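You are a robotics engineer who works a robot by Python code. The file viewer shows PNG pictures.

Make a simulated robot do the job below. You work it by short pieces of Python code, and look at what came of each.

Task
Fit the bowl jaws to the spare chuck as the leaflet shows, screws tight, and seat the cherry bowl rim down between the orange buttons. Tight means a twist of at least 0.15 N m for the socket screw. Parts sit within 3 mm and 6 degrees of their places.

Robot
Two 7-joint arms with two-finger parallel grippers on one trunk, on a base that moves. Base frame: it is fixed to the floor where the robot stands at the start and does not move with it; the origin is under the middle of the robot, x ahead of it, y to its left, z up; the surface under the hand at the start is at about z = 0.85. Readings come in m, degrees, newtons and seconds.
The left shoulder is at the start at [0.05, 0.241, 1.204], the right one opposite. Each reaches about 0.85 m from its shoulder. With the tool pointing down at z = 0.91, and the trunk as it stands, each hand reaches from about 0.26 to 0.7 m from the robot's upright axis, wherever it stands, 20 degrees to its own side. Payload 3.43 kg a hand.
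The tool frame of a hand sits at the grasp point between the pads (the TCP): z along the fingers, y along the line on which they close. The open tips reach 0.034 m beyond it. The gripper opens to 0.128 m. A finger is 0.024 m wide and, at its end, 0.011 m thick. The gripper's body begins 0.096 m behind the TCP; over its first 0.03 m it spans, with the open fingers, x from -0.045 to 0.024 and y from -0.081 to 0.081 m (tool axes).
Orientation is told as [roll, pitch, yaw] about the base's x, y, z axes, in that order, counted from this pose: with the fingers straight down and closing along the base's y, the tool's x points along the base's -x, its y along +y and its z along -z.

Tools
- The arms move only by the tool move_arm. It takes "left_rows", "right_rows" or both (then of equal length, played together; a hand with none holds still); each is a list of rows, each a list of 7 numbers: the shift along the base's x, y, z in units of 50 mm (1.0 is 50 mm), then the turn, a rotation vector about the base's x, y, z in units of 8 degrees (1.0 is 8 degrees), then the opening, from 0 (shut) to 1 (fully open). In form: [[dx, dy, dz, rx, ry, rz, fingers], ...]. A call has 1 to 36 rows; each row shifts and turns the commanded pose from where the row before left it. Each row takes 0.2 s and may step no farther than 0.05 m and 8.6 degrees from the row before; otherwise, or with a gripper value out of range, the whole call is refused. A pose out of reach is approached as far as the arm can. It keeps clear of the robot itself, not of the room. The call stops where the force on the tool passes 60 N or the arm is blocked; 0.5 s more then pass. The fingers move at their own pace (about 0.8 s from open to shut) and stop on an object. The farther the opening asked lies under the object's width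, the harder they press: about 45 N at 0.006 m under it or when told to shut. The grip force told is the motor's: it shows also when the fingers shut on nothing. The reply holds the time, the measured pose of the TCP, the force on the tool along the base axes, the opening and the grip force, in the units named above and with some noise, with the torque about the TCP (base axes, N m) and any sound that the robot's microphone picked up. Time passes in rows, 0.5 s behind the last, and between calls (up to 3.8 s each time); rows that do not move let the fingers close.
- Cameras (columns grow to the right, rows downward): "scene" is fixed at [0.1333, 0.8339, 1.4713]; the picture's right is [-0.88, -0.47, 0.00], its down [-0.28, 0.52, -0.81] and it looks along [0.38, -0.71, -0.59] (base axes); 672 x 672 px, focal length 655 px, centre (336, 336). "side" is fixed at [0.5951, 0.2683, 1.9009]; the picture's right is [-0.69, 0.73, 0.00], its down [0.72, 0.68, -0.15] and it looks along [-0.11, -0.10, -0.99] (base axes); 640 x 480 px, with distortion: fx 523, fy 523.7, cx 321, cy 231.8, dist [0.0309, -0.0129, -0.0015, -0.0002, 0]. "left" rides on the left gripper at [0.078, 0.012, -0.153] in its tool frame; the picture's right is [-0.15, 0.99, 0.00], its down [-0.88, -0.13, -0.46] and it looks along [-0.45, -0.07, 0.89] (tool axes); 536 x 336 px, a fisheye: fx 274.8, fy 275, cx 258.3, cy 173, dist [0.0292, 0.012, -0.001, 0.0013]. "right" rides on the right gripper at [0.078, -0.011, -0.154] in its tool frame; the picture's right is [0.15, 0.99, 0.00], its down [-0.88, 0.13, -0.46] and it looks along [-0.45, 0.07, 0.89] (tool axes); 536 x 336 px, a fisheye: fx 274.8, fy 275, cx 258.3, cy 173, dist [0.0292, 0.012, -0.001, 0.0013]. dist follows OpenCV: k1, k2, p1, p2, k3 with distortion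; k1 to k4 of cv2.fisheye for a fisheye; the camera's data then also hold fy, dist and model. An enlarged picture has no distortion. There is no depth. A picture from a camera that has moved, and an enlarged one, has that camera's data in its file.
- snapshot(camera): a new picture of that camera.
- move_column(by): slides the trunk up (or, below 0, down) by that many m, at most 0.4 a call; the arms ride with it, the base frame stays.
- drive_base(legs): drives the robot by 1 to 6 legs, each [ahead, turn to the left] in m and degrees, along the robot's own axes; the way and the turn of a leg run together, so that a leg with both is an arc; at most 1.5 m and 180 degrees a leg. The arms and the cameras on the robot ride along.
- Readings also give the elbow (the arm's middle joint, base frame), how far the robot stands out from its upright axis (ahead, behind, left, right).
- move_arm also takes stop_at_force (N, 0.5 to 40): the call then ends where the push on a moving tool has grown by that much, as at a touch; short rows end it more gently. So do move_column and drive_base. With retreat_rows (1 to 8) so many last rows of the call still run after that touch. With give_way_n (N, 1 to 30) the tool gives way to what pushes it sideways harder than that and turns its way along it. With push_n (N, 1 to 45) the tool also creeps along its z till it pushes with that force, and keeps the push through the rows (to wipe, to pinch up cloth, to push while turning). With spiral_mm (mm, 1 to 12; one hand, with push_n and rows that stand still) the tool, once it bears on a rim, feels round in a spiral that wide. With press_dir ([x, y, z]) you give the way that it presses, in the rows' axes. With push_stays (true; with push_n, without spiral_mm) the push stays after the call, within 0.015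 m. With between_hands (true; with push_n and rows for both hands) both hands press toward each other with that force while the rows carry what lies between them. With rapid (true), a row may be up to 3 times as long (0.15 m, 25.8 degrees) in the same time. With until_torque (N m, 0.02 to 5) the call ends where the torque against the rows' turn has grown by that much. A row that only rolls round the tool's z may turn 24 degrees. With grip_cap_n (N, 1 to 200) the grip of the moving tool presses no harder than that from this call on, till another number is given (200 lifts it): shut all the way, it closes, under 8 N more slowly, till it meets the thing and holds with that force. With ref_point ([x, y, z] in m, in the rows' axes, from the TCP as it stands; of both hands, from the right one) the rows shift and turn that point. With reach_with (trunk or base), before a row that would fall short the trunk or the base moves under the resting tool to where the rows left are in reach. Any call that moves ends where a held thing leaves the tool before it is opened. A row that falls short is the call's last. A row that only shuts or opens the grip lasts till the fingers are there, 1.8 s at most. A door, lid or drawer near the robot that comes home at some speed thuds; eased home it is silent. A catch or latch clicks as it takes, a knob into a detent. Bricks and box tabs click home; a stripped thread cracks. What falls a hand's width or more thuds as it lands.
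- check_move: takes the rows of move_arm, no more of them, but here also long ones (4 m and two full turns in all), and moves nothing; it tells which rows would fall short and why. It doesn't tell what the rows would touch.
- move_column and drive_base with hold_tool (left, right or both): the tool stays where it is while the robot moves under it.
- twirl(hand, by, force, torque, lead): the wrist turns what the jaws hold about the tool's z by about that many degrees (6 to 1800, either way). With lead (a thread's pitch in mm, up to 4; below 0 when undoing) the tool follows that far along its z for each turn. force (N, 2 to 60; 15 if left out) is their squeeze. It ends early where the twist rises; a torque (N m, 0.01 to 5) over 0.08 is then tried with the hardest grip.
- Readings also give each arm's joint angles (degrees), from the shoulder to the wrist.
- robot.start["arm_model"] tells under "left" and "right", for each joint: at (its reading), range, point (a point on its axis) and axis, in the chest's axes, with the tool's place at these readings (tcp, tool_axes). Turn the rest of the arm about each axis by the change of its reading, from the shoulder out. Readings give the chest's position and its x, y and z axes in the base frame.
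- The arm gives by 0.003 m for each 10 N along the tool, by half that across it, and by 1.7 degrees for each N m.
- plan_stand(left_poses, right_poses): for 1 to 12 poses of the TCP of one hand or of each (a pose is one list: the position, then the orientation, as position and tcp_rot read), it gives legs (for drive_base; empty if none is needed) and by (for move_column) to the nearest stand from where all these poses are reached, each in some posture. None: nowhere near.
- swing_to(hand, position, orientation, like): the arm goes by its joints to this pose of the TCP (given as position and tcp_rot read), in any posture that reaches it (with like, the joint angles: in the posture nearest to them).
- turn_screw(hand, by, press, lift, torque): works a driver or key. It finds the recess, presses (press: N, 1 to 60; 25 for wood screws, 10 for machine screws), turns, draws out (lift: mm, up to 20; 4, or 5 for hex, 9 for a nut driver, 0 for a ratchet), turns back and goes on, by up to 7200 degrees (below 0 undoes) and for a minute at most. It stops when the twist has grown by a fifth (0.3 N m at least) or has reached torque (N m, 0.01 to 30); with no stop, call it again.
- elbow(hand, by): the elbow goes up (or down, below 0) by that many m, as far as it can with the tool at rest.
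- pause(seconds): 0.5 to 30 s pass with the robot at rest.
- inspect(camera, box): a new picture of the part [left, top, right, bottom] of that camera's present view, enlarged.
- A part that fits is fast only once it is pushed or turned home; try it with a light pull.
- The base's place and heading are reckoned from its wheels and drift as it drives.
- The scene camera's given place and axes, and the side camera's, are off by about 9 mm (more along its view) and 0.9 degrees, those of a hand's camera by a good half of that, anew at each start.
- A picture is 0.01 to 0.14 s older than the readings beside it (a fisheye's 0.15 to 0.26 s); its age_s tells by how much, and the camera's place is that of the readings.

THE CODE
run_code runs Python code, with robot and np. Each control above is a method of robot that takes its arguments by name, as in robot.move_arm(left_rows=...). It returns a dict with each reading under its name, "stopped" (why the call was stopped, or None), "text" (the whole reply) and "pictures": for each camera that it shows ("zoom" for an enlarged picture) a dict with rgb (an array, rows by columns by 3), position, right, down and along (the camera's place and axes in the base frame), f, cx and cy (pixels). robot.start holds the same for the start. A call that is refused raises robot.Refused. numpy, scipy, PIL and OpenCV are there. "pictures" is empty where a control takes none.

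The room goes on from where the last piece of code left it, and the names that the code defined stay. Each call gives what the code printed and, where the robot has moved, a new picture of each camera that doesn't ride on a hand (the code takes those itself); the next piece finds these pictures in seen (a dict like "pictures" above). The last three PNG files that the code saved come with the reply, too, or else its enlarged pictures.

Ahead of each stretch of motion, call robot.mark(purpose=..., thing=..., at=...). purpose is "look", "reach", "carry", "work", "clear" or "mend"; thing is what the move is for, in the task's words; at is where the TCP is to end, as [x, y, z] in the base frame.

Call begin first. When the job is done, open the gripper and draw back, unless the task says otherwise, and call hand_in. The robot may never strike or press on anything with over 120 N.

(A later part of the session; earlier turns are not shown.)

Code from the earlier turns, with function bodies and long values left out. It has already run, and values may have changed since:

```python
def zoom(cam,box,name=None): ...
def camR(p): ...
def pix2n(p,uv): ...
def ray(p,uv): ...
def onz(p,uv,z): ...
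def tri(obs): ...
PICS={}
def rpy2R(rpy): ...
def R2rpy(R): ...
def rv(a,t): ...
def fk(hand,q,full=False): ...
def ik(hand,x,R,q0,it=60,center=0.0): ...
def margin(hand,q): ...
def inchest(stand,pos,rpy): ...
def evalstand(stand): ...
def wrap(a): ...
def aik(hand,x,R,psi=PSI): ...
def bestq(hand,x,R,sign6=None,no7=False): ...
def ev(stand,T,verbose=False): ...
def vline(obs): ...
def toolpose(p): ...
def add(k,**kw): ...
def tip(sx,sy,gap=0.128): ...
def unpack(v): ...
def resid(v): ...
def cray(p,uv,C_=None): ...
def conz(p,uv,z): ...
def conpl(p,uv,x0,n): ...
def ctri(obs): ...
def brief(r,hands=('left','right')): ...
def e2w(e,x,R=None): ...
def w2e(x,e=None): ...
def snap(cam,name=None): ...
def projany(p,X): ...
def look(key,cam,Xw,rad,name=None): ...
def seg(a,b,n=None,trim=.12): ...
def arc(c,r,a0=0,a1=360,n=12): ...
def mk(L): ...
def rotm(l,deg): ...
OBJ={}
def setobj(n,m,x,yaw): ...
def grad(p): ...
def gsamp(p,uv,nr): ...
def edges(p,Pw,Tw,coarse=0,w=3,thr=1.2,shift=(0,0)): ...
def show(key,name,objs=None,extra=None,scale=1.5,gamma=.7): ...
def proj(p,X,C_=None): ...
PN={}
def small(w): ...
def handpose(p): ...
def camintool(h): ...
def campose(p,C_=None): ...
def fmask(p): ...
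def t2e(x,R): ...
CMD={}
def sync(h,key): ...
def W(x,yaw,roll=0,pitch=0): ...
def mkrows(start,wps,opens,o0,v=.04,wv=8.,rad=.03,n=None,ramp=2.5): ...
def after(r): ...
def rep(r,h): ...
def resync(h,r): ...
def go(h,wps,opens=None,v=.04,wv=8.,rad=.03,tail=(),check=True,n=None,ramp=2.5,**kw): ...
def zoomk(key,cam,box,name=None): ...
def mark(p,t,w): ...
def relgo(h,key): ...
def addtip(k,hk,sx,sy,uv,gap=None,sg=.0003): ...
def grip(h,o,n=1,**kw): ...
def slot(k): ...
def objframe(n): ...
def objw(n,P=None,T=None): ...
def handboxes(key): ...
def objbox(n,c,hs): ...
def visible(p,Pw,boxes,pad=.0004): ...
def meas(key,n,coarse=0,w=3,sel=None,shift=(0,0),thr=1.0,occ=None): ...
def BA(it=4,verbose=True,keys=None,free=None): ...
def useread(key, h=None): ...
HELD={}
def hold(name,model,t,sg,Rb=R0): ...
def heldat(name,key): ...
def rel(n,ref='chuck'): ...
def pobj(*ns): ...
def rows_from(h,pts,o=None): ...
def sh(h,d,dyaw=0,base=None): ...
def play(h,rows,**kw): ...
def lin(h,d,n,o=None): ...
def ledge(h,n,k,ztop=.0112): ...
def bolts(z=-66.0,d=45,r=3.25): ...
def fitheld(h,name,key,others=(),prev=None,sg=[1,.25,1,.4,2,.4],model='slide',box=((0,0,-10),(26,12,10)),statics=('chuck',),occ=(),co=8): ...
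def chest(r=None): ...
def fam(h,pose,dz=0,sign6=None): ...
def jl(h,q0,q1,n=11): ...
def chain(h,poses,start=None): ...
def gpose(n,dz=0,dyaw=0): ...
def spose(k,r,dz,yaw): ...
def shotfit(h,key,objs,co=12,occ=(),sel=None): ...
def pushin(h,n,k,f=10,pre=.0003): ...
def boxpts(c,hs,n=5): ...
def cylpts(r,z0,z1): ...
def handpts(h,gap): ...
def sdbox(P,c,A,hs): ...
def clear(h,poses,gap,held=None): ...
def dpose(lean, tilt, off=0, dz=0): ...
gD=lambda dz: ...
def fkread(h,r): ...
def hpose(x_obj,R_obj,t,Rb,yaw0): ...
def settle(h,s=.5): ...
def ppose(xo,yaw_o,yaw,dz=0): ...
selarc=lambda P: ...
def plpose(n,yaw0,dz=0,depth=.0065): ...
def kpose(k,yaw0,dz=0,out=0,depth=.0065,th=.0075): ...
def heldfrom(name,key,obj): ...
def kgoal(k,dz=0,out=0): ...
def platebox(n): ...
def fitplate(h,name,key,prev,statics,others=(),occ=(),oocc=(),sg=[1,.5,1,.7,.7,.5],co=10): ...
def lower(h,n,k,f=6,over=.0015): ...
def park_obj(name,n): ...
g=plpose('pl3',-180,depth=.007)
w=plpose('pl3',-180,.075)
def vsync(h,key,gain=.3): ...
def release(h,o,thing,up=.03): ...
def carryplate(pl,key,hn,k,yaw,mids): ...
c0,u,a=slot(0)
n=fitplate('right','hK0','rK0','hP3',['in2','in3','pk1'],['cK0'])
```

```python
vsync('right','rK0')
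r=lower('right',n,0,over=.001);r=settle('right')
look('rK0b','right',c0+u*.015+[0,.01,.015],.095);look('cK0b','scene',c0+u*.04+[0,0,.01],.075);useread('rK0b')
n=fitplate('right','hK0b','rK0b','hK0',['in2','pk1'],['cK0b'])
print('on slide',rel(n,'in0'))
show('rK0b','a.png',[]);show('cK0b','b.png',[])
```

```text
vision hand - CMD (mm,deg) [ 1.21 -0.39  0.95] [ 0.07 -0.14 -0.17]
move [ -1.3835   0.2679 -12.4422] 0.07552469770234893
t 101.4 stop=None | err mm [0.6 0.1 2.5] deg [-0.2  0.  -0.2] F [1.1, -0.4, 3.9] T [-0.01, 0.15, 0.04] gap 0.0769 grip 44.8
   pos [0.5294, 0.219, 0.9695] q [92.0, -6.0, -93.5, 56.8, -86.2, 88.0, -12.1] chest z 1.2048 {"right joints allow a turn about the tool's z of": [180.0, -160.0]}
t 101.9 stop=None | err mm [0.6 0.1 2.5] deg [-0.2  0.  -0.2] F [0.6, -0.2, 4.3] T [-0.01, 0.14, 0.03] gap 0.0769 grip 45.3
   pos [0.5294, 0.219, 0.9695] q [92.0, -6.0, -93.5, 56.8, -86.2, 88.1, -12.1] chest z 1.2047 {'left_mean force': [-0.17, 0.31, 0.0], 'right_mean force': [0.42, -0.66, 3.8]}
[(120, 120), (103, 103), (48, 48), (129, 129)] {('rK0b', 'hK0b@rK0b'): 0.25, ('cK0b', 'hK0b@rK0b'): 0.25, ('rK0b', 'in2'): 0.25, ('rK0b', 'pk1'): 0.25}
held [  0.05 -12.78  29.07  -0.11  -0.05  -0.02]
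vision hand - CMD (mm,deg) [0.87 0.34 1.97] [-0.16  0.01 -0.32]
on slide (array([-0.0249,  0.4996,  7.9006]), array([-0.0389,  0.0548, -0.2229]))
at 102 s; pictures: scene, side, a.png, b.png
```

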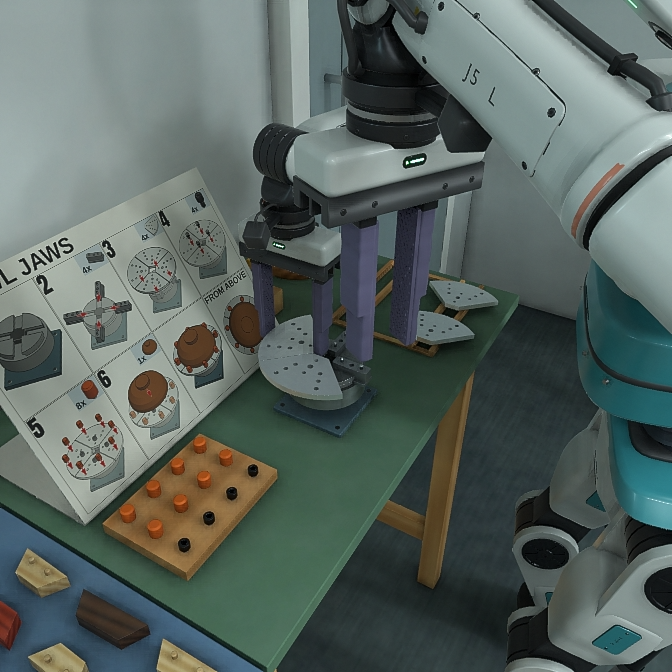

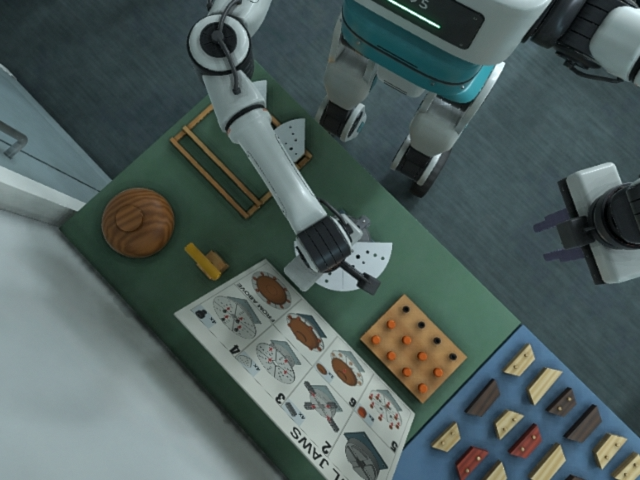

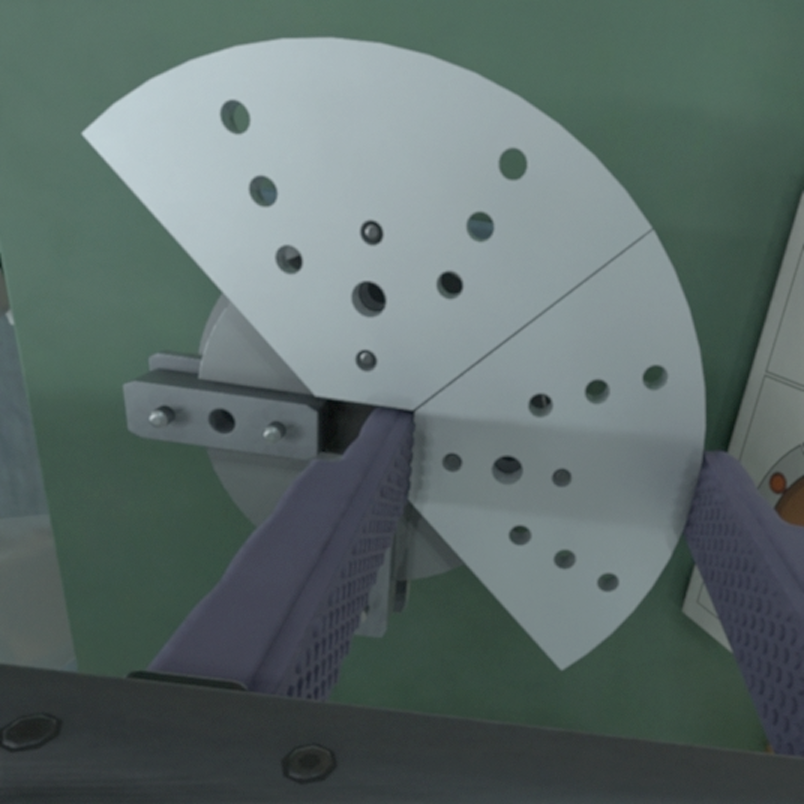

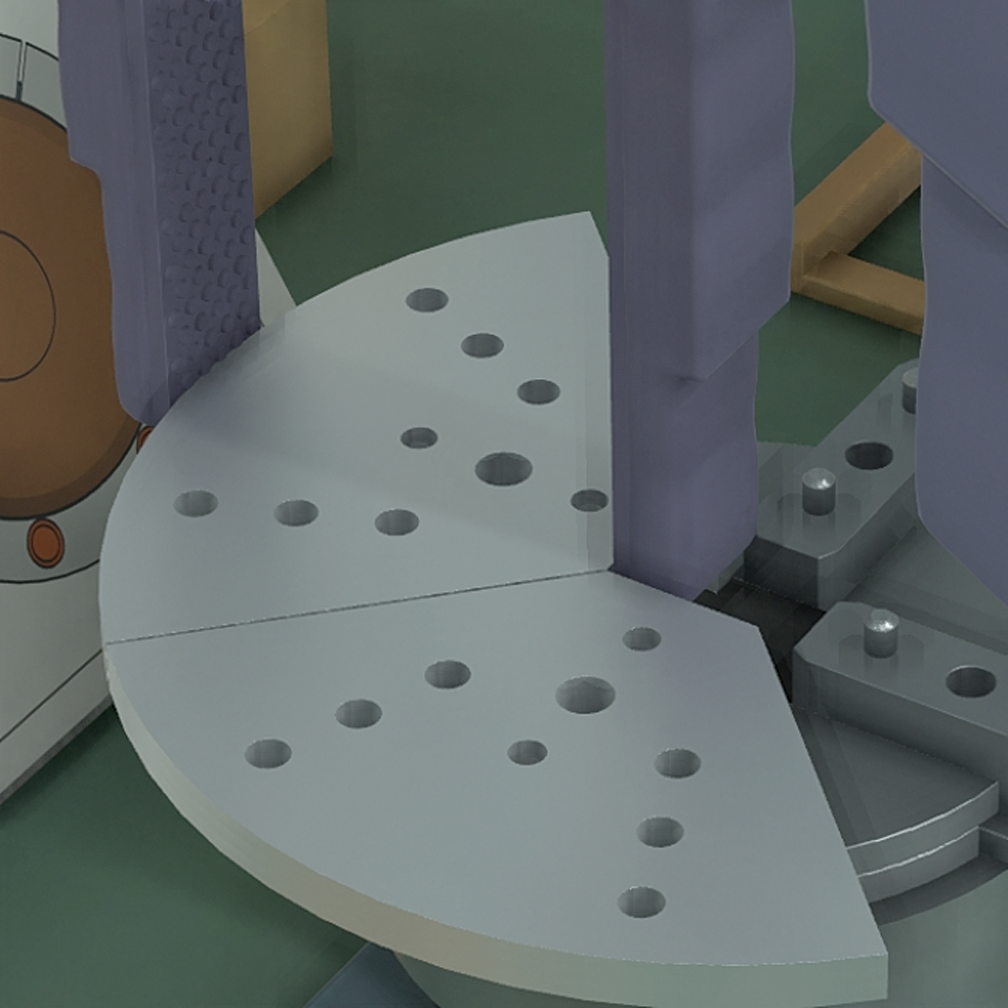

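```python
park_obj('pk0',n)
r=release('right',.68,'jaw plate')
g=plpose('pl2',0,depth=.0058);mark('reach','jaw plate',g)
w=plpose('pl2',0,.085);w[:2]+=[.015,.03];w[5]-=12
r=go('right',[sh('right',[0,0,.035]),w,plpose('pl2',0,.03),g],[.68,.7,.7,.7],v=.035,rad=[.02,.05,.02]);r=settle('right')
look('rP2','right',OBJ['pl2'][1][:3]+[0,-.013,0],.072);shotfit('right','rP2',['pl2']);vsync('right','rP2');show('rP2','a.png')
look('s6_ch','side',slot(0)[0],.1);look('c6_ch','scene',slot(0)[0],.1)
```

```text
t 103.2 stop=None | err mm [0.5 0.2 2.5] deg [-0.2  0.  -0.2] F [-0.5, -0.3, 0.4] T [0.0, -0.01, 0.01] gap 0.0868 grip 0.2
   pos [0.5293, 0.2191, 0.9695] q [92.1, -6.0, -93.5, 56.9, -86.2, 88.1, -12.1] chest z 1.2047 {'left_mean force': [0.1, -0.08, -0.21], 'right_mean force': [-0.02, -0.08, -0.08], "right joints allow a turn about the tool's z of": [180.0, -160.0]}
t 106.7 stop=None | err mm [1.5 0.8 2.8] deg [ 0.3 -0.1  0.1] F [0.5, 0.1, -1.0] T [0.01, -0.01, -0.01] gap 0.0892 grip 0.1
   pos [0.4046, -0.0044, 0.8994] q [85.3, 38.0, -99.3, 124.8, -100.3, 82.0, -77.2] chest z 1.2032 {"right joints allow a turn about the tool's z of": [250.0, -90.0]}
t 107.2 stop=None | err mm [1.4 0.9 2.9] deg [ 0.3 -0.1  0.1] F [0.2, 0.1, 0.5] T [-0.01, 0.0, 0.01] gap 0.0892 grip 0.1
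   pos [0.4045, -0.0043, 0.8995] q [85.3, 38.0, -99.3, 124.8, -100.3, 82.0, -77.1] chest z 1.2032 {'left_mean force': [-0.03, 0.07, -0.37], 'right_mean force': [0.23, 0.14, -0.06]}
[(115, 129)] {'pl2': 0.24}
pl2 in tool [ 0.29 11.9  29.45] yaw -89.99
vision hand - CMD (mm,deg) [0.26 0.99 1.21] [ 0.19 -0.12 -0.01]
at 107 s; pictures: scene, side, a.png
```

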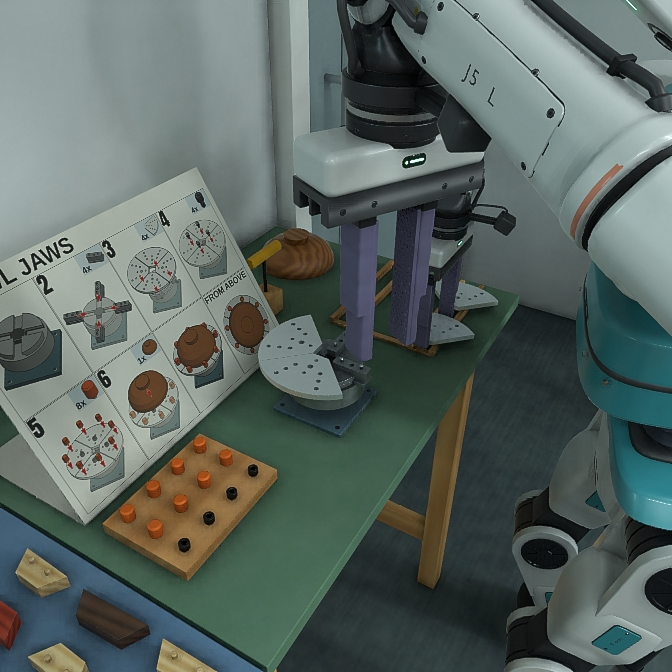

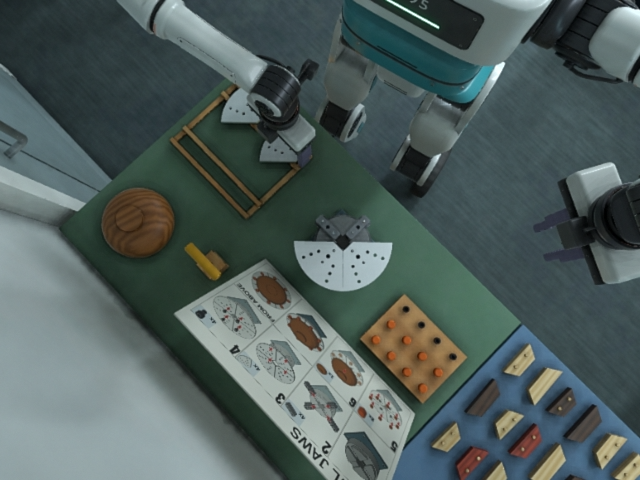

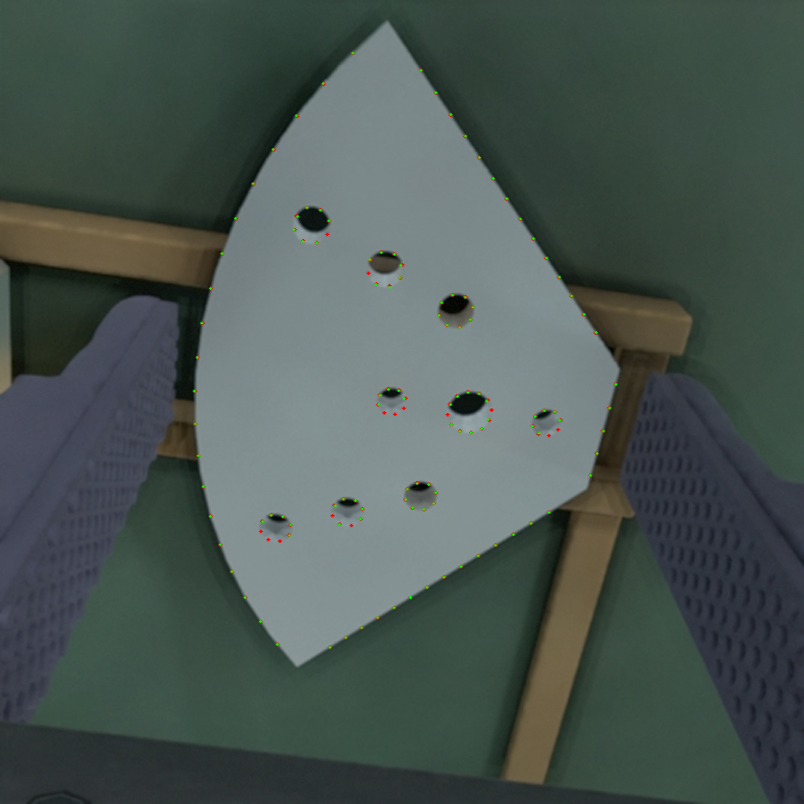

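```python
for k in('s6_ch','c6_ch'):print(meas(k,'pk0',3,occ=handboxes('l4_blk')),meas(k,'pk1',0,occ=handboxes('l4_blk')))
BA(3,False,keys=['s6_ch','c6_ch','s5_ch','c5_ch'],free=[OBJ['pk0'][1],OBJ['pk1'][1]]);print(rel('pk0'),rel('pk1'))
r=play('right',lin('right',[0,-.0008,-.0018],1,o=.66))
PN[PICS['rP2']['shot']][2]-=.0018
r=carryplate('pl2','rP2','hP2',3,0,[sh('right',[0,0,.075])])
PN[PICS['rP2']['shot']][2]+=.0018
c0,u,a=slot(3)
look('rK3','right',c0+[0,0,.015],.1);look('cK3','scene',c0+u*.04+[0,0,.01],.075);useread('rK3')
n=fitplate('right','hK3','rK3','hP2',['in2','pk0','pk1'],['cK3'],oocc=handboxes('l4_blk'))
print('on slide',rel(n,'in3'))
show('rK3','a.png');show('cK3','b.png')
```

```text
(129, 129, array([ 0., -1.])) (129, 129, array([0., 0.]))
(129, 129, array([0., 0.])) (129, 129, array([0., 0.]))
(array([39.6242,  0.4878, 16.6822]), array([ 0.    ,  0.    , -0.1813])) (array([ 0.5956, 39.6478, 16.6503]), array([ 0.   ,  0.   , 89.713]))
t 107.9 stop=None | err mm [0.8 0.9 2.9] deg [ 0.2 -0.1  0.1] F [0.2, 0.7, -0.3] T [0.01, -0.02, 0.0] gap 0.084 grip 0.1
   pos [0.404, -0.0048, 0.898] q [85.1, 38.1, -99.4, 124.8, -100.5, 81.9, -77.2] chest z 1.2032 {"right joints allow a turn about the tool's z of": [250.0, -90.0]}
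t 109.0 stop=None | err mm [-0.   0.5  1.9] deg [ 0.2 -0.2  0.1] F [0.1, 0.2, 0.0] T [-0.03, 0.02, -0.03] gap 0.0773 grip 44.9
   pos [0.4032, -0.0052, 0.897] q [85.1, 38.2, -99.4, 125.0, -100.6, 82.0, -77.0] chest z 1.2032 {'left_mean force': [-0.05, 0.17, -0.1], 'right_mean force': [-0.02, 0.15, 0.05], "right joints allow a turn about the tool's z of": [250.0, -90.0]}
t 111.4 stop=None | err mm [ 0.8  1.  -1.2] deg [ 0.3 -0.2 -0.2] F [0.1, 0.3, -1.0] T [0.02, -0.01, -0.02] gap 0.0773 grip 45.2
   pos [0.4769, 0.1689, 0.978] q [91.0, 6.6, -90.9, 83.8, -89.1, 89.2, -87.7] chest z 1.2139 {"right joints allow a turn about the tool's z of": [260.0, -80.0]}
t 111.9 stop=None | err mm [ 0.9  1.  -1.1] deg [ 0.2 -0.3 -0.1] F [0.2, -0.6, -1.6] T [0.03, 0.02, 0.01] gap 0.0773 grip 44.7
   pos [0.477, 0.1689, 0.9781] q [91.0, 6.7, -90.9, 83.8, -89.1, 89.2, -87.7] chest z 1.2139 {'left_mean force': [-0.32, -0.15, 0.17], 'right_mean force': [0.26, 0.0, -1.16]}
[(120, 120), (15, 16), (50, 50), (47, 47), (103, 103)] {('rK3', 'hK3@rK3'): 0.24, ('cK3', 'hK3@rK3'): 0.27, ('rK3', 'in2'): 0.25, ('rK3', 'pk0'): 0.25, ('rK3', 'pk1'): 0.25}
held [ 0.07 12.98 28.19  0.01  0.51  0.07]
vision hand - CMD (mm,deg) [-0.26  0.92 -1.01] [ 0.16 -0.18 -0.18]
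on slide (array([-0.9698,  0.0566, 17.9899]), array([-0.3252,  0.149 , -0.2502]))
at 112 s; pictures: scene, side, a.png, b.png
```

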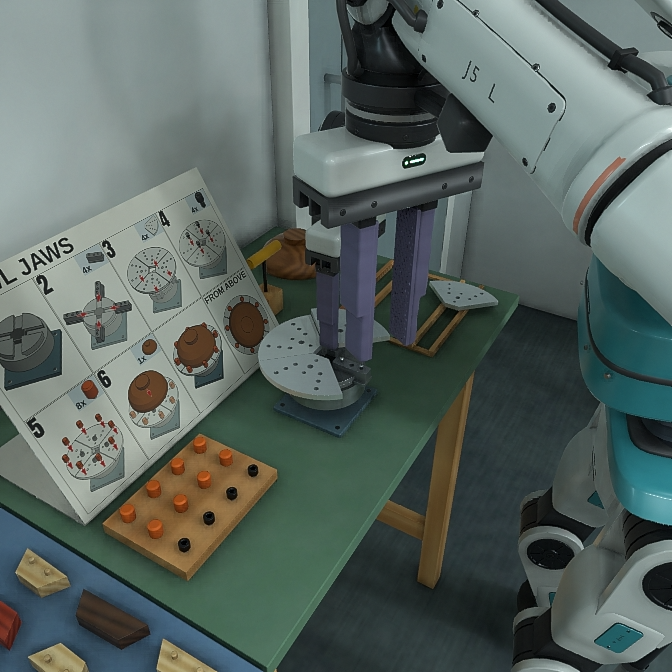

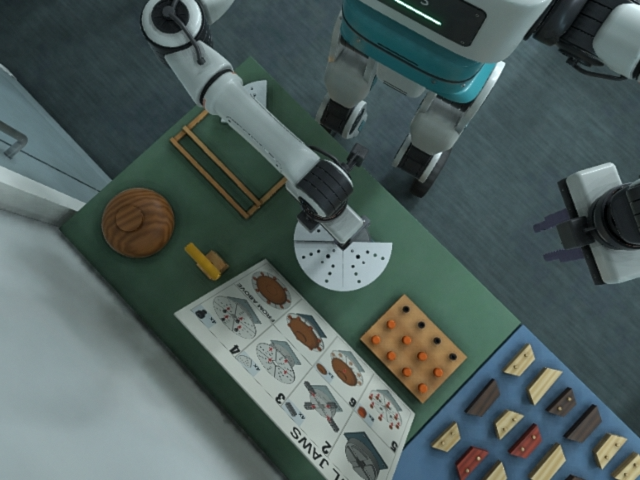

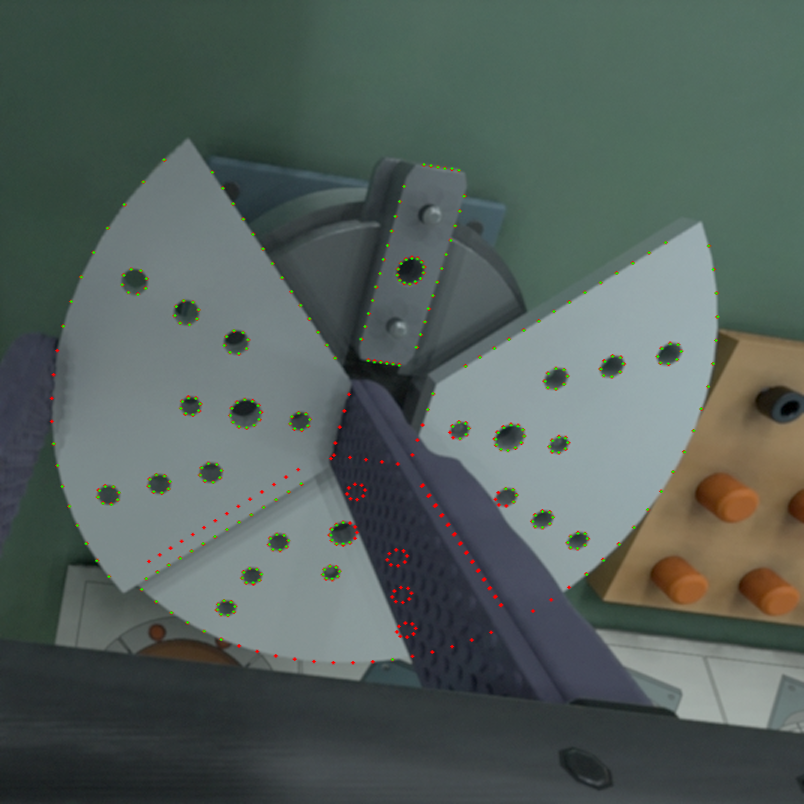

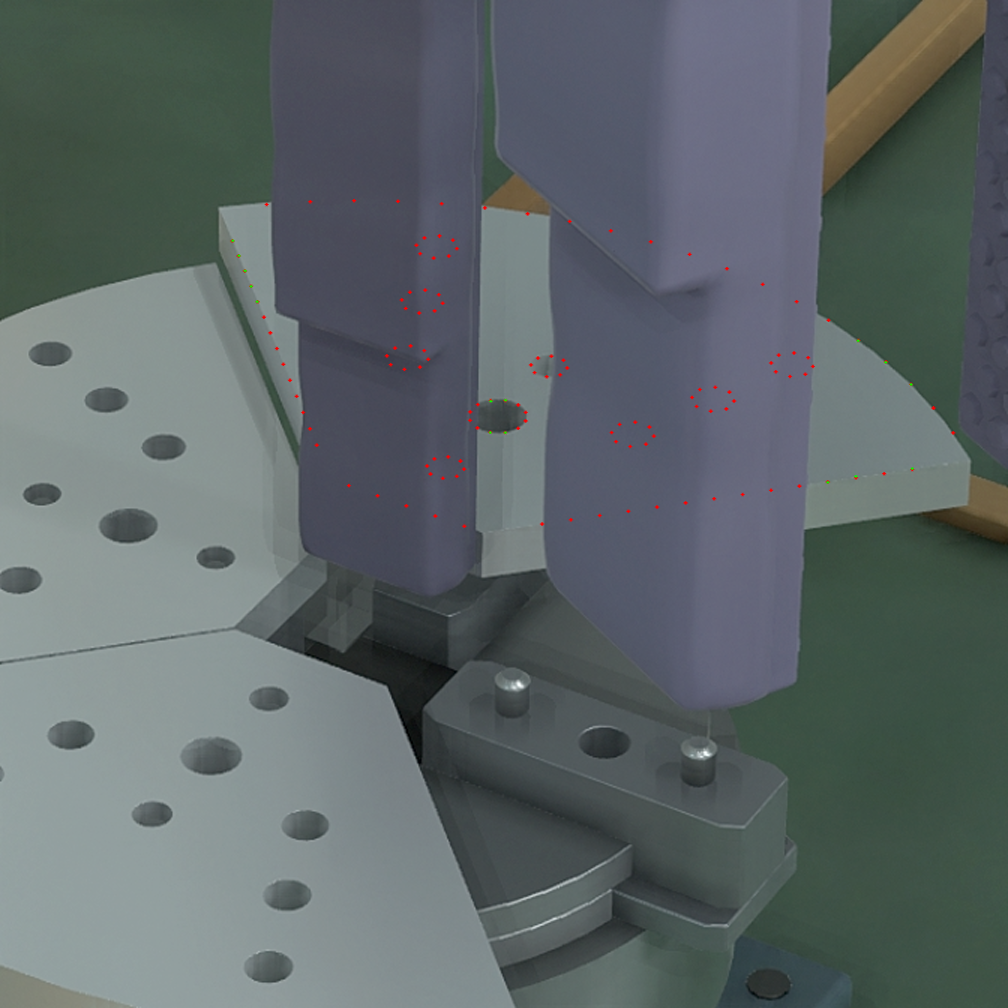

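```python
vsync('right','rK3')
r=lower('right',n,3,over=.001);r=settle('right')
look('rK3b','right',c0+[0,0,.015],.1);useread('rK3b')
n=fitplate('right','hK3b','rK3b','hK3',['in2','pk0','pk1'])
print('on slide',rel(n,'in3'))
show('rK3b','a.png',[])
```

```text
vision hand - CMD (mm,deg) [-0.26  0.92 -1.01] [ 0.16 -0.18 -0.18]
move [-0.0297 -0.9686 -9.9899] 0.2502094222005269
t 114.3 stop=None | err mm [1.  0.5 1.2] deg [ 0.3 -0.2  0.1] F [-0.8, 0.0, 0.5] T [0.01, 0.02, 0.01] gap 0.0773 grip 45.3
   pos [0.477, 0.1677, 0.9691] q [90.1, 6.9, -91.5, 84.1, -89.9, 88.3, -88.2] chest z 1.214 {"right joints allow a turn about the tool's z of": [260.0, -80.0]}
t 114.8 stop=None | err mm [1.  0.5 1.2] deg [ 0.3 -0.2  0.1] F [-0.4, 0.7, 0.6] T [0.01, 0.03, -0.02] gap 0.0773 grip 44.4
   pos [0.477, 0.1677, 0.9691] q [90.1, 6.9, -91.5, 84.1, -89.9, 88.3, -88.2] chest z 1.2139 {'left_mean force': [-0.16, 0.19, -0.36], 'right_mean force': [-0.28, 0.03, 0.61]}
[(120, 120), (50, 50), (55, 55), (105, 105)] {('rK3b', 'hK3b@rK3b'): 0.25, ('rK3b', 'in2'): 0.26, ('rK3b', 'pk0'): 0.25, ('rK3b', 'pk1'): 0.25}
held [ 0.03 12.94 28.46  0.16  0.3   0.02]
vision hand - CMD (mm,deg) [0.04 0.19 0.59] [ 0.15 -0.16  0.  ]
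on slide (array([0.4894, 0.2234, 8.0277]), array([-0.1381, -0.0105,  0.2361]))
at 115 s; pictures: scene, side, a.png
```

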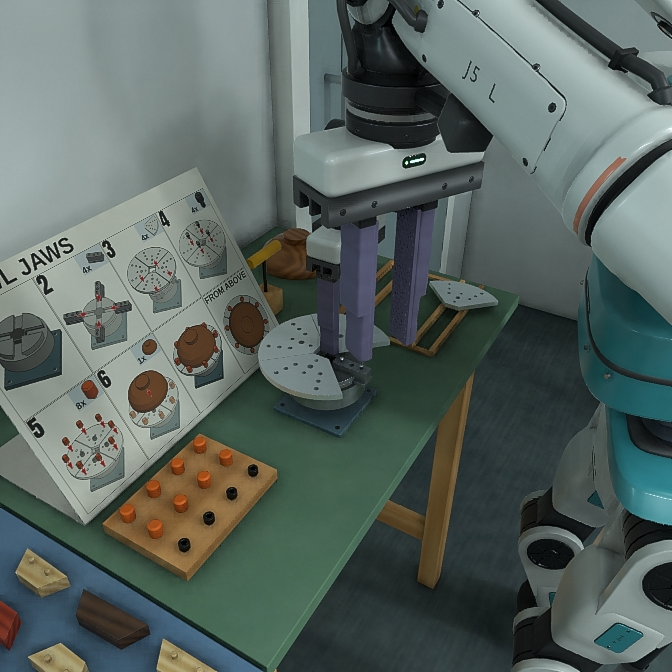

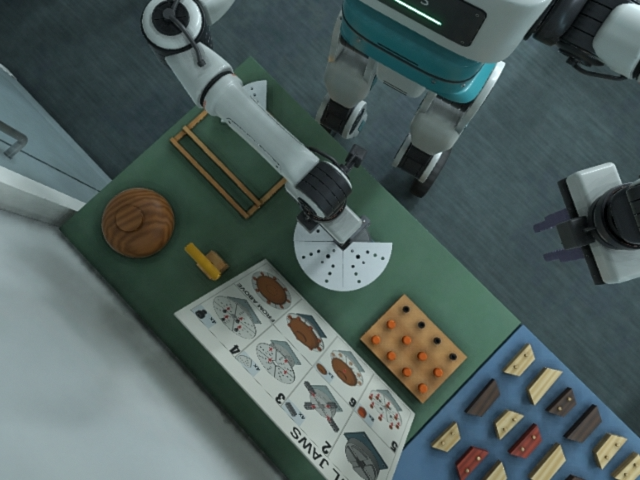

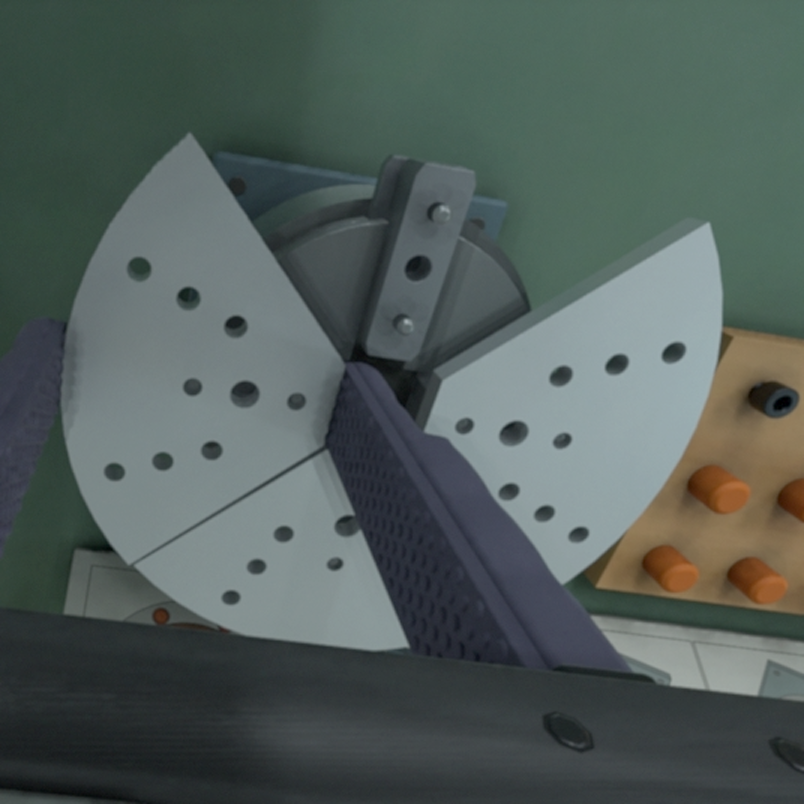

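```python
park_obj('pk3',n)
r=release('right',.68,'jaw plate')
g=plpose('pl1',0,depth=.0065);mark('reach','jaw plate',g)
w=plpose('pl1',0,.085);w[:2]+=[.03,.11]
r=go('right',[sh('right',[0,0,.03]),w,plpose('pl1',0,.028),g],[.68,.7,.7,.7],v=.035,rad=[.02,.05,.02]);r=settle('right')
look('rP1','right',OBJ['pl1'][1][:3]+[0,-.013,0],.072);shotfit('right','rP1',['pl1']);vsync('right','rP1');show('rP1','a.png')
look('s7_ch','side',slot(0)[0],.1);look('c7_ch','scene',slot(0)[0],.1)
for k in('s7_ch','c7_ch'):print([meas(k,q_,2,occ=handboxes('l4_blk'))[:2] for q_ in('pk0','pk1','pk3')],meas(k,'in2',0,occ=handboxes('l4_blk')+platebox('pk1')))
BA(4);print(rel('pk0'),rel('pk1'),rel('pk3'),rel('in2'))
```

```text
t 115.6 stop=None | err mm [1.  0.5 1.2] deg [ 0.3 -0.2  0.1] F [0.0, 0.1, -0.4] T [0.03, -0.02, 0.04] gap 0.0871 grip 0.1
   pos [0.477, 0.1677, 0.9691] q [90.1, 6.9, -91.5, 84.1, -89.9, 88.3, -88.2] chest z 1.2139 {'left_mean force': [0.24, 0.07, -0.11], 'right_mean force': [-0.01, -0.18, 0.03], "right joints allow a turn about the tool's z of": [260.0, -80.0]}
t 118.6 stop=None | err mm [0.6 0.7 0.7] deg [ 0.1  0.1 -0.1] F [0.1, 1.1, -1.0] T [0.01, 0.01, -0.02] gap 0.0891 grip 0.0
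   pos [0.4005, -0.1194, 0.8966] q [81.7, 63.4, -99.7, 135.1, -104.8, 80.7, -91.6] chest z 1.2118 {"right joints allow a turn about the tool's z of": [260.0, -80.0]}
t 119.1 stop=None | err mm [0.5 0.8 1. ] deg [ 0.1  0.1 -0.1] F [-0.3, -0.7, -0.3] T [-0.04, 0.02, -0.02] gap 0.0891 grip 0.1
   pos [0.4004, -0.1193, 0.8969] q [81.8, 63.3, -99.7, 135.2, -104.8, 80.8, -91.5] chest z 1.2118 {'left_mean force': [0.36, -0.05, -0.05], 'right_mean force': [0.25, 0.04, 0.06]}
[(117, 129)] {'pl1': 0.25}
pl1 in tool [ 0.59 12.58 27.77] yaw -89.84
vision hand - CMD (mm,deg) [0.64 0.41 0.27] [-0.02  0.13 -0.16]
[(129, 129), (129, 129), (129, 129)] (50, 50, array([0., 0.]))
[(129, 129), (129, 129), (73, 73)] (48, 48, array([0., 0.]))
scene [-1.94 -3.74 -5.71] [ 0.405  0.021 -0.567] sd [1.22 0.55 0.75]
side [-1.49  0.54 -5.52] [-0.216  0.168 -0.292] sd [1.05 0.88 0.62]
left [ 3.07  5.03 -4.42] [-0.325  0.112  0.416] sd [0.36 0.38 0.38]
right [-5.47  2.49  4.55] [-0.246 -0.229 -0.111] sd [0.17 0.2  0.25]
EP {0: array([0., 0., 0.]), 1: array([ 0.69, -3.3 , -0.24]), 2: array([ 1.87, -3.45, -0.33])} SC {'chuck': 0.0023, 'slide': 0.0013, 'plate': 0.0003, 'screw': 0.0, 'bolts': 0.0}
bad {}
(array([39.6261,  0.5375, 16.6962]), array([ 0.    ,  0.    , -0.1792])) (array([ 0.5763, 39.7174, 16.7024]), array([ 0.    ,  0.    , 89.7279])) (array([  0.7053, -40.4059,  16.7215]), array([  0.    ,   0.    , -89.5254])) (array([-39.7706,   0.1994,   8.6314]), array([   0.    ,    0.    , -179.9927]))
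at 119 s; pictures: scene, side, a.png
```

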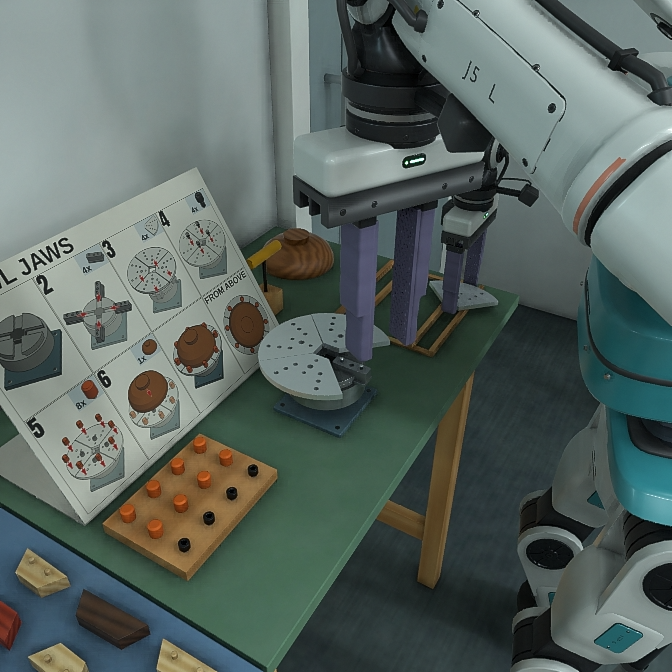

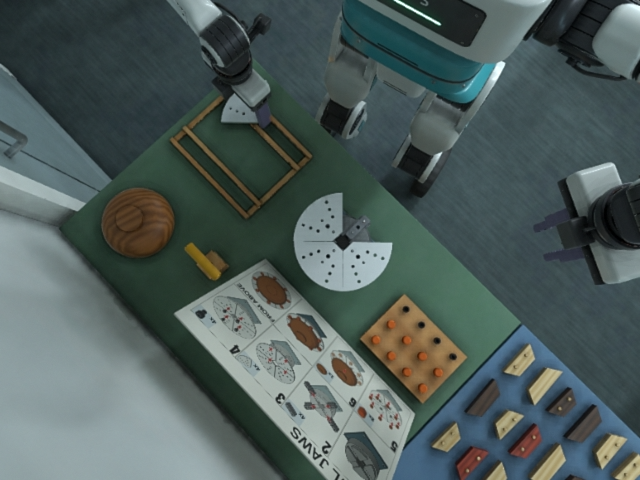

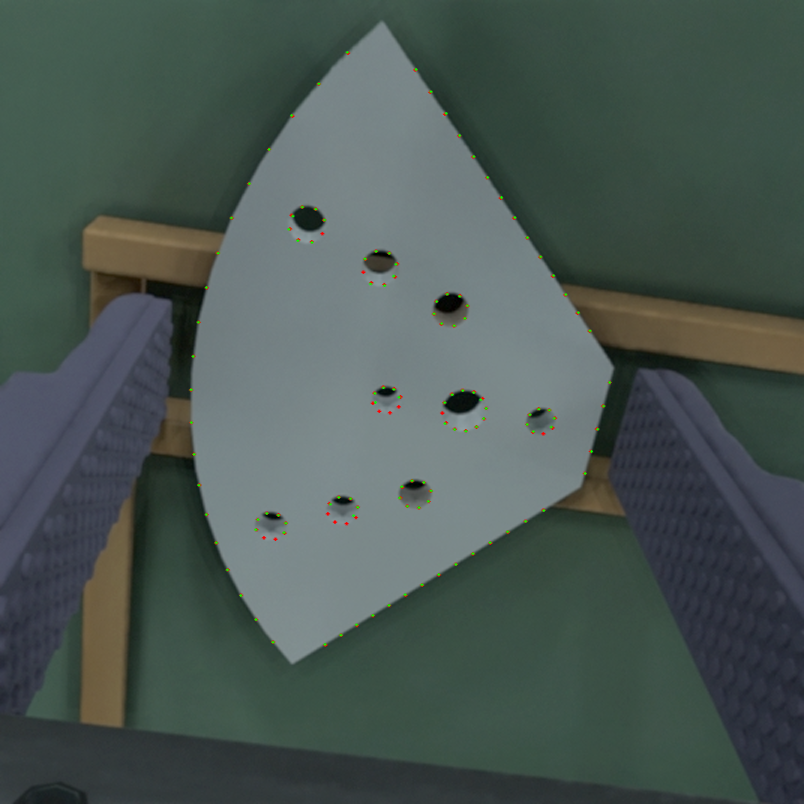

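```python
r=carryplate('pl1','rP1','hP1',2,-90,[sh('right',[0,.003,.04]),W([.41,.0,1.0],-30)])
c0,u,a=slot(2)
look('rK2','right',c0+[0,0,.015],.1);look('cK2','scene',c0+u*.04+[0,0,.01],.075);useread('rK2')
n=fitplate('right','hK2','rK2','hP1',['pk0','pk1','pk3'],['cK2'],oocc=handboxes('l4_blk'))
print('on slide',rel(n,'in2'))
show('rK2','a.png');show('cK2','b.png')
```

```text
t 120.3 stop=None | err mm [0.4 1.  0.9] deg [ 0.   0.1 -0.1] F [-0.1, -0.1, 0.8] T [-0.04, 0.0, 0.01] gap 0.0773 grip 45.4
   pos [0.4005, -0.119, 0.8969] q [81.8, 63.2, -99.7, 135.1, -104.8, 80.8, -91.5] chest z 1.2118 {'left_mean force': [-0.03, 0.11, -0.06], 'right_mean force': [-0.01, 0.04, -0.05], "right joints allow a turn about the tool's z of": [260.0, -80.0]}
t 123.9 stop=None | err mm [-1.1 -0.3 -0.6] deg [-0.1  0.   0. ] F [0.5, 0.4, -0.6] T [0.0, 0.0, 0.03] gap 0.0773 grip 45.4
   pos [0.4234, 0.2214, 0.9787] q [93.7, -3.6, -93.2, 80.6, -85.7, 87.3, 9.1] chest z 1.2086 {"right joints allow a turn about the tool's z of": [160.0, -180.0]}
t 124.4 stop=None | err mm [-1.2 -0.4 -0.5] deg [-0.2  0.   0. ] F [0.7, -0.1, -1.8] T [-0.03, 0.01, -0.03] gap 0.0773 grip 44.8
   pos [0.4233, 0.2213, 0.9788] q [93.7, -3.6, -93.2, 80.6, -85.7, 87.3, 9.1] chest z 1.2086 {'left_mean force': [0.06, -0.4, -0.38], 'right_mean force': [0.11, -0.01, -1.09]}
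[(120, 120), (52, 62), (110, 110), (129, 129), (43, 43)] {('rK2', 'hK2@rK2'): 0.25, ('cK2', 'hK2@rK2'): 0.26, ('rK2', 'pk0'): 0.25, ('rK2', 'pk1'): 0.25, ('rK2', 'pk3'): 0.25}
held [ 0.75 12.91 28.07 -0.34 -0.09 -0.1 ]
vision hand - CMD (mm,deg) [-0.4  -0.81 -1.16] [-0.17  0.03 -0.03]
on slide (array([ 0.545 ,  0.763 , 17.8223]), array([0.0601, 0.1688, 0.0658]))
at 124 s; pictures: scene, side, a.png, b.png
```

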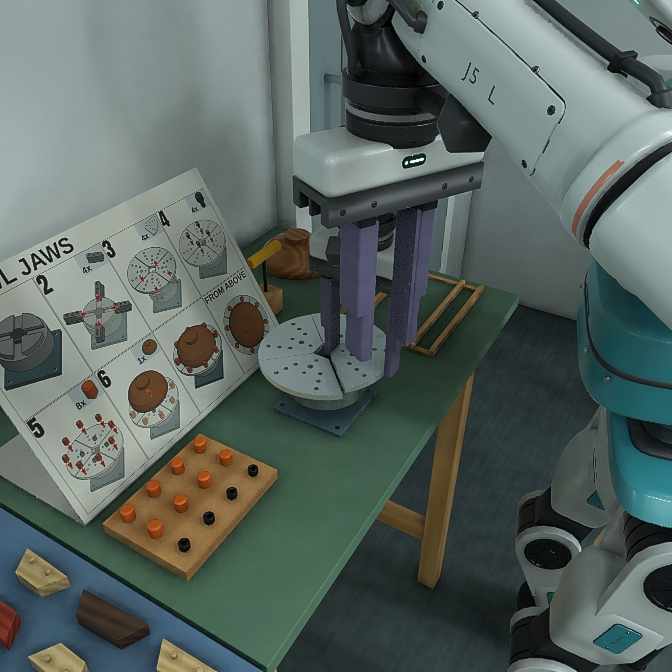

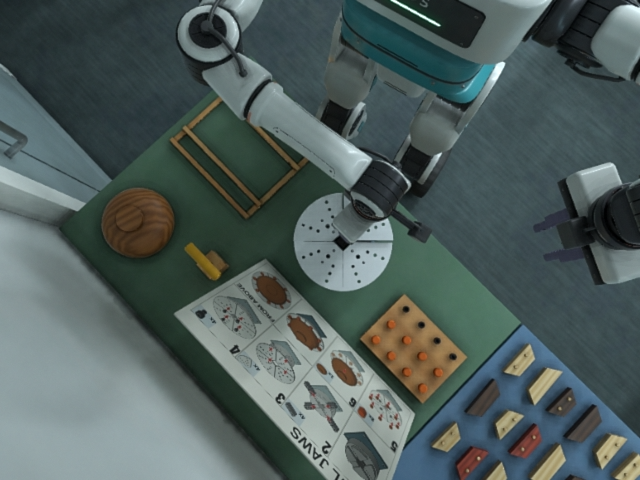

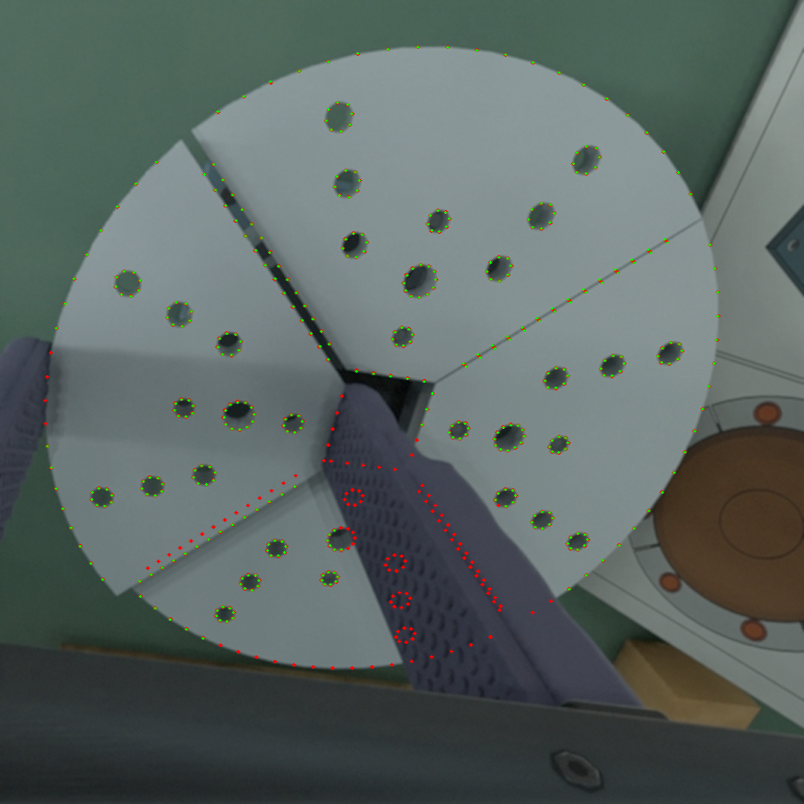

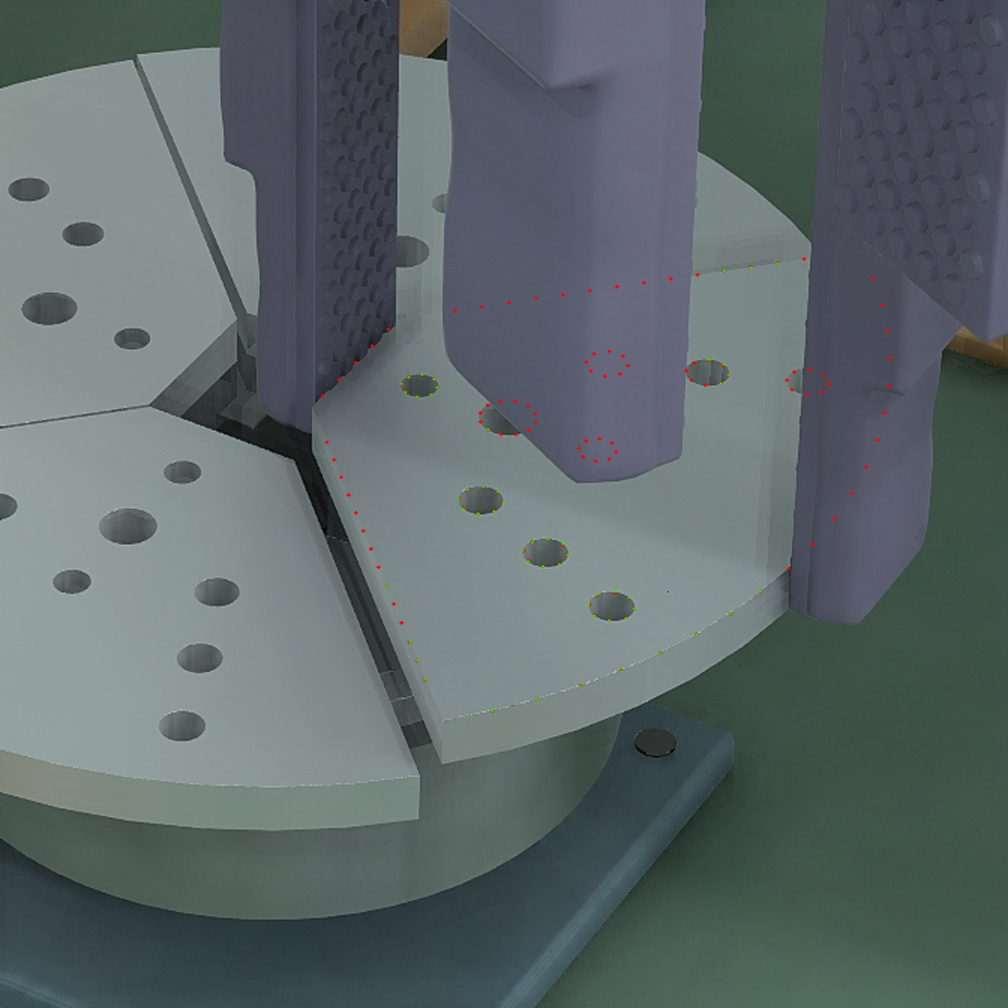

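```python
def lower(h,n,k,f=6,over=.0015,gain=.75):
    x,R=objframe(n);xg,Rg=kgoal(k);d=xg-x
    first=lin(h,[gain*d[0],gain*d[1],-.0003],1)
    rest=-d[2]-.0003+over;m=int(np.ceil(rest/.0012))
    return play(h,first+lin(h,[0,0,-rest],m)+lin(h,[0,0,0],1),stop_at_force=f)
vsync('right','rK2')
r=lower('right',n,2,over=.0013);r=settle('right')
look('rK2b','right',c0+[0,0,.015],.1);useread('rK2b')
n=fitplate('right','hK2b','rK2b','hK2',['pk0','pk1','pk3'])
print('on slide',rel(n,'in2'))
show('rK2b','a.png',[])
look('r_key2','right',[.683,.06,.92],.07,'b.png')
```

```text
vision hand - CMD (mm,deg) [-0.4  -0.81 -1.16] [-0.17  0.03 -0.03]
t 127.0 stop=None | err mm [-0.6  0.6  2.2] deg [-0.2 -0.2 -0.1] F [-1.4, -1.2, 0.0] T [-0.04, 0.08, -0.03] gap 0.0773 grip 44.9
   pos [0.4242, 0.2227, 0.97] q [92.8, -4.0, -93.9, 79.8, -86.3, 86.6, 8.7] chest z 1.2086 {"right joints allow a turn about the tool's z of": [160.0, -180.0]}
t 127.5 stop=None | err mm [-0.6  0.6  2.2] deg [-0.2 -0.2 -0.1] F [-1.7, -2.2, -0.8] T [-0.06, 0.04, -0.01] gap 0.0773 grip 44.6
   pos [0.4242, 0.2227, 0.97] q [92.8, -4.0, -93.9, 79.8, -86.3, 86.6, 8.7] chest z 1.2086 {'left_mean force': [0.16, -0.25, 0.22], 'right_mean force': [-1.58, -1.56, -0.26]}
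[(120, 120), (106, 106), (129, 129), (56, 56)] {('rK2b', 'hK2b@rK2b'): 0.24, ('rK2b', 'pk0'): 0.25, ('rK2b', 'pk1'): 0.25, ('rK2b', 'pk3'): 0.25}
held [ 0.79 12.96 27.89 -0.17 -0.11 -0.06]
vision hand - CMD (mm,deg) [0.25 0.14 1.45] [-0.28 -0.13 -0.05]
on slide (array([-0.3638, -0.4853,  9.1199]), array([ 0.2383, -0.106 ,  0.0016]))
at 128 s; pictures: scene, side, a.png, b.png
```

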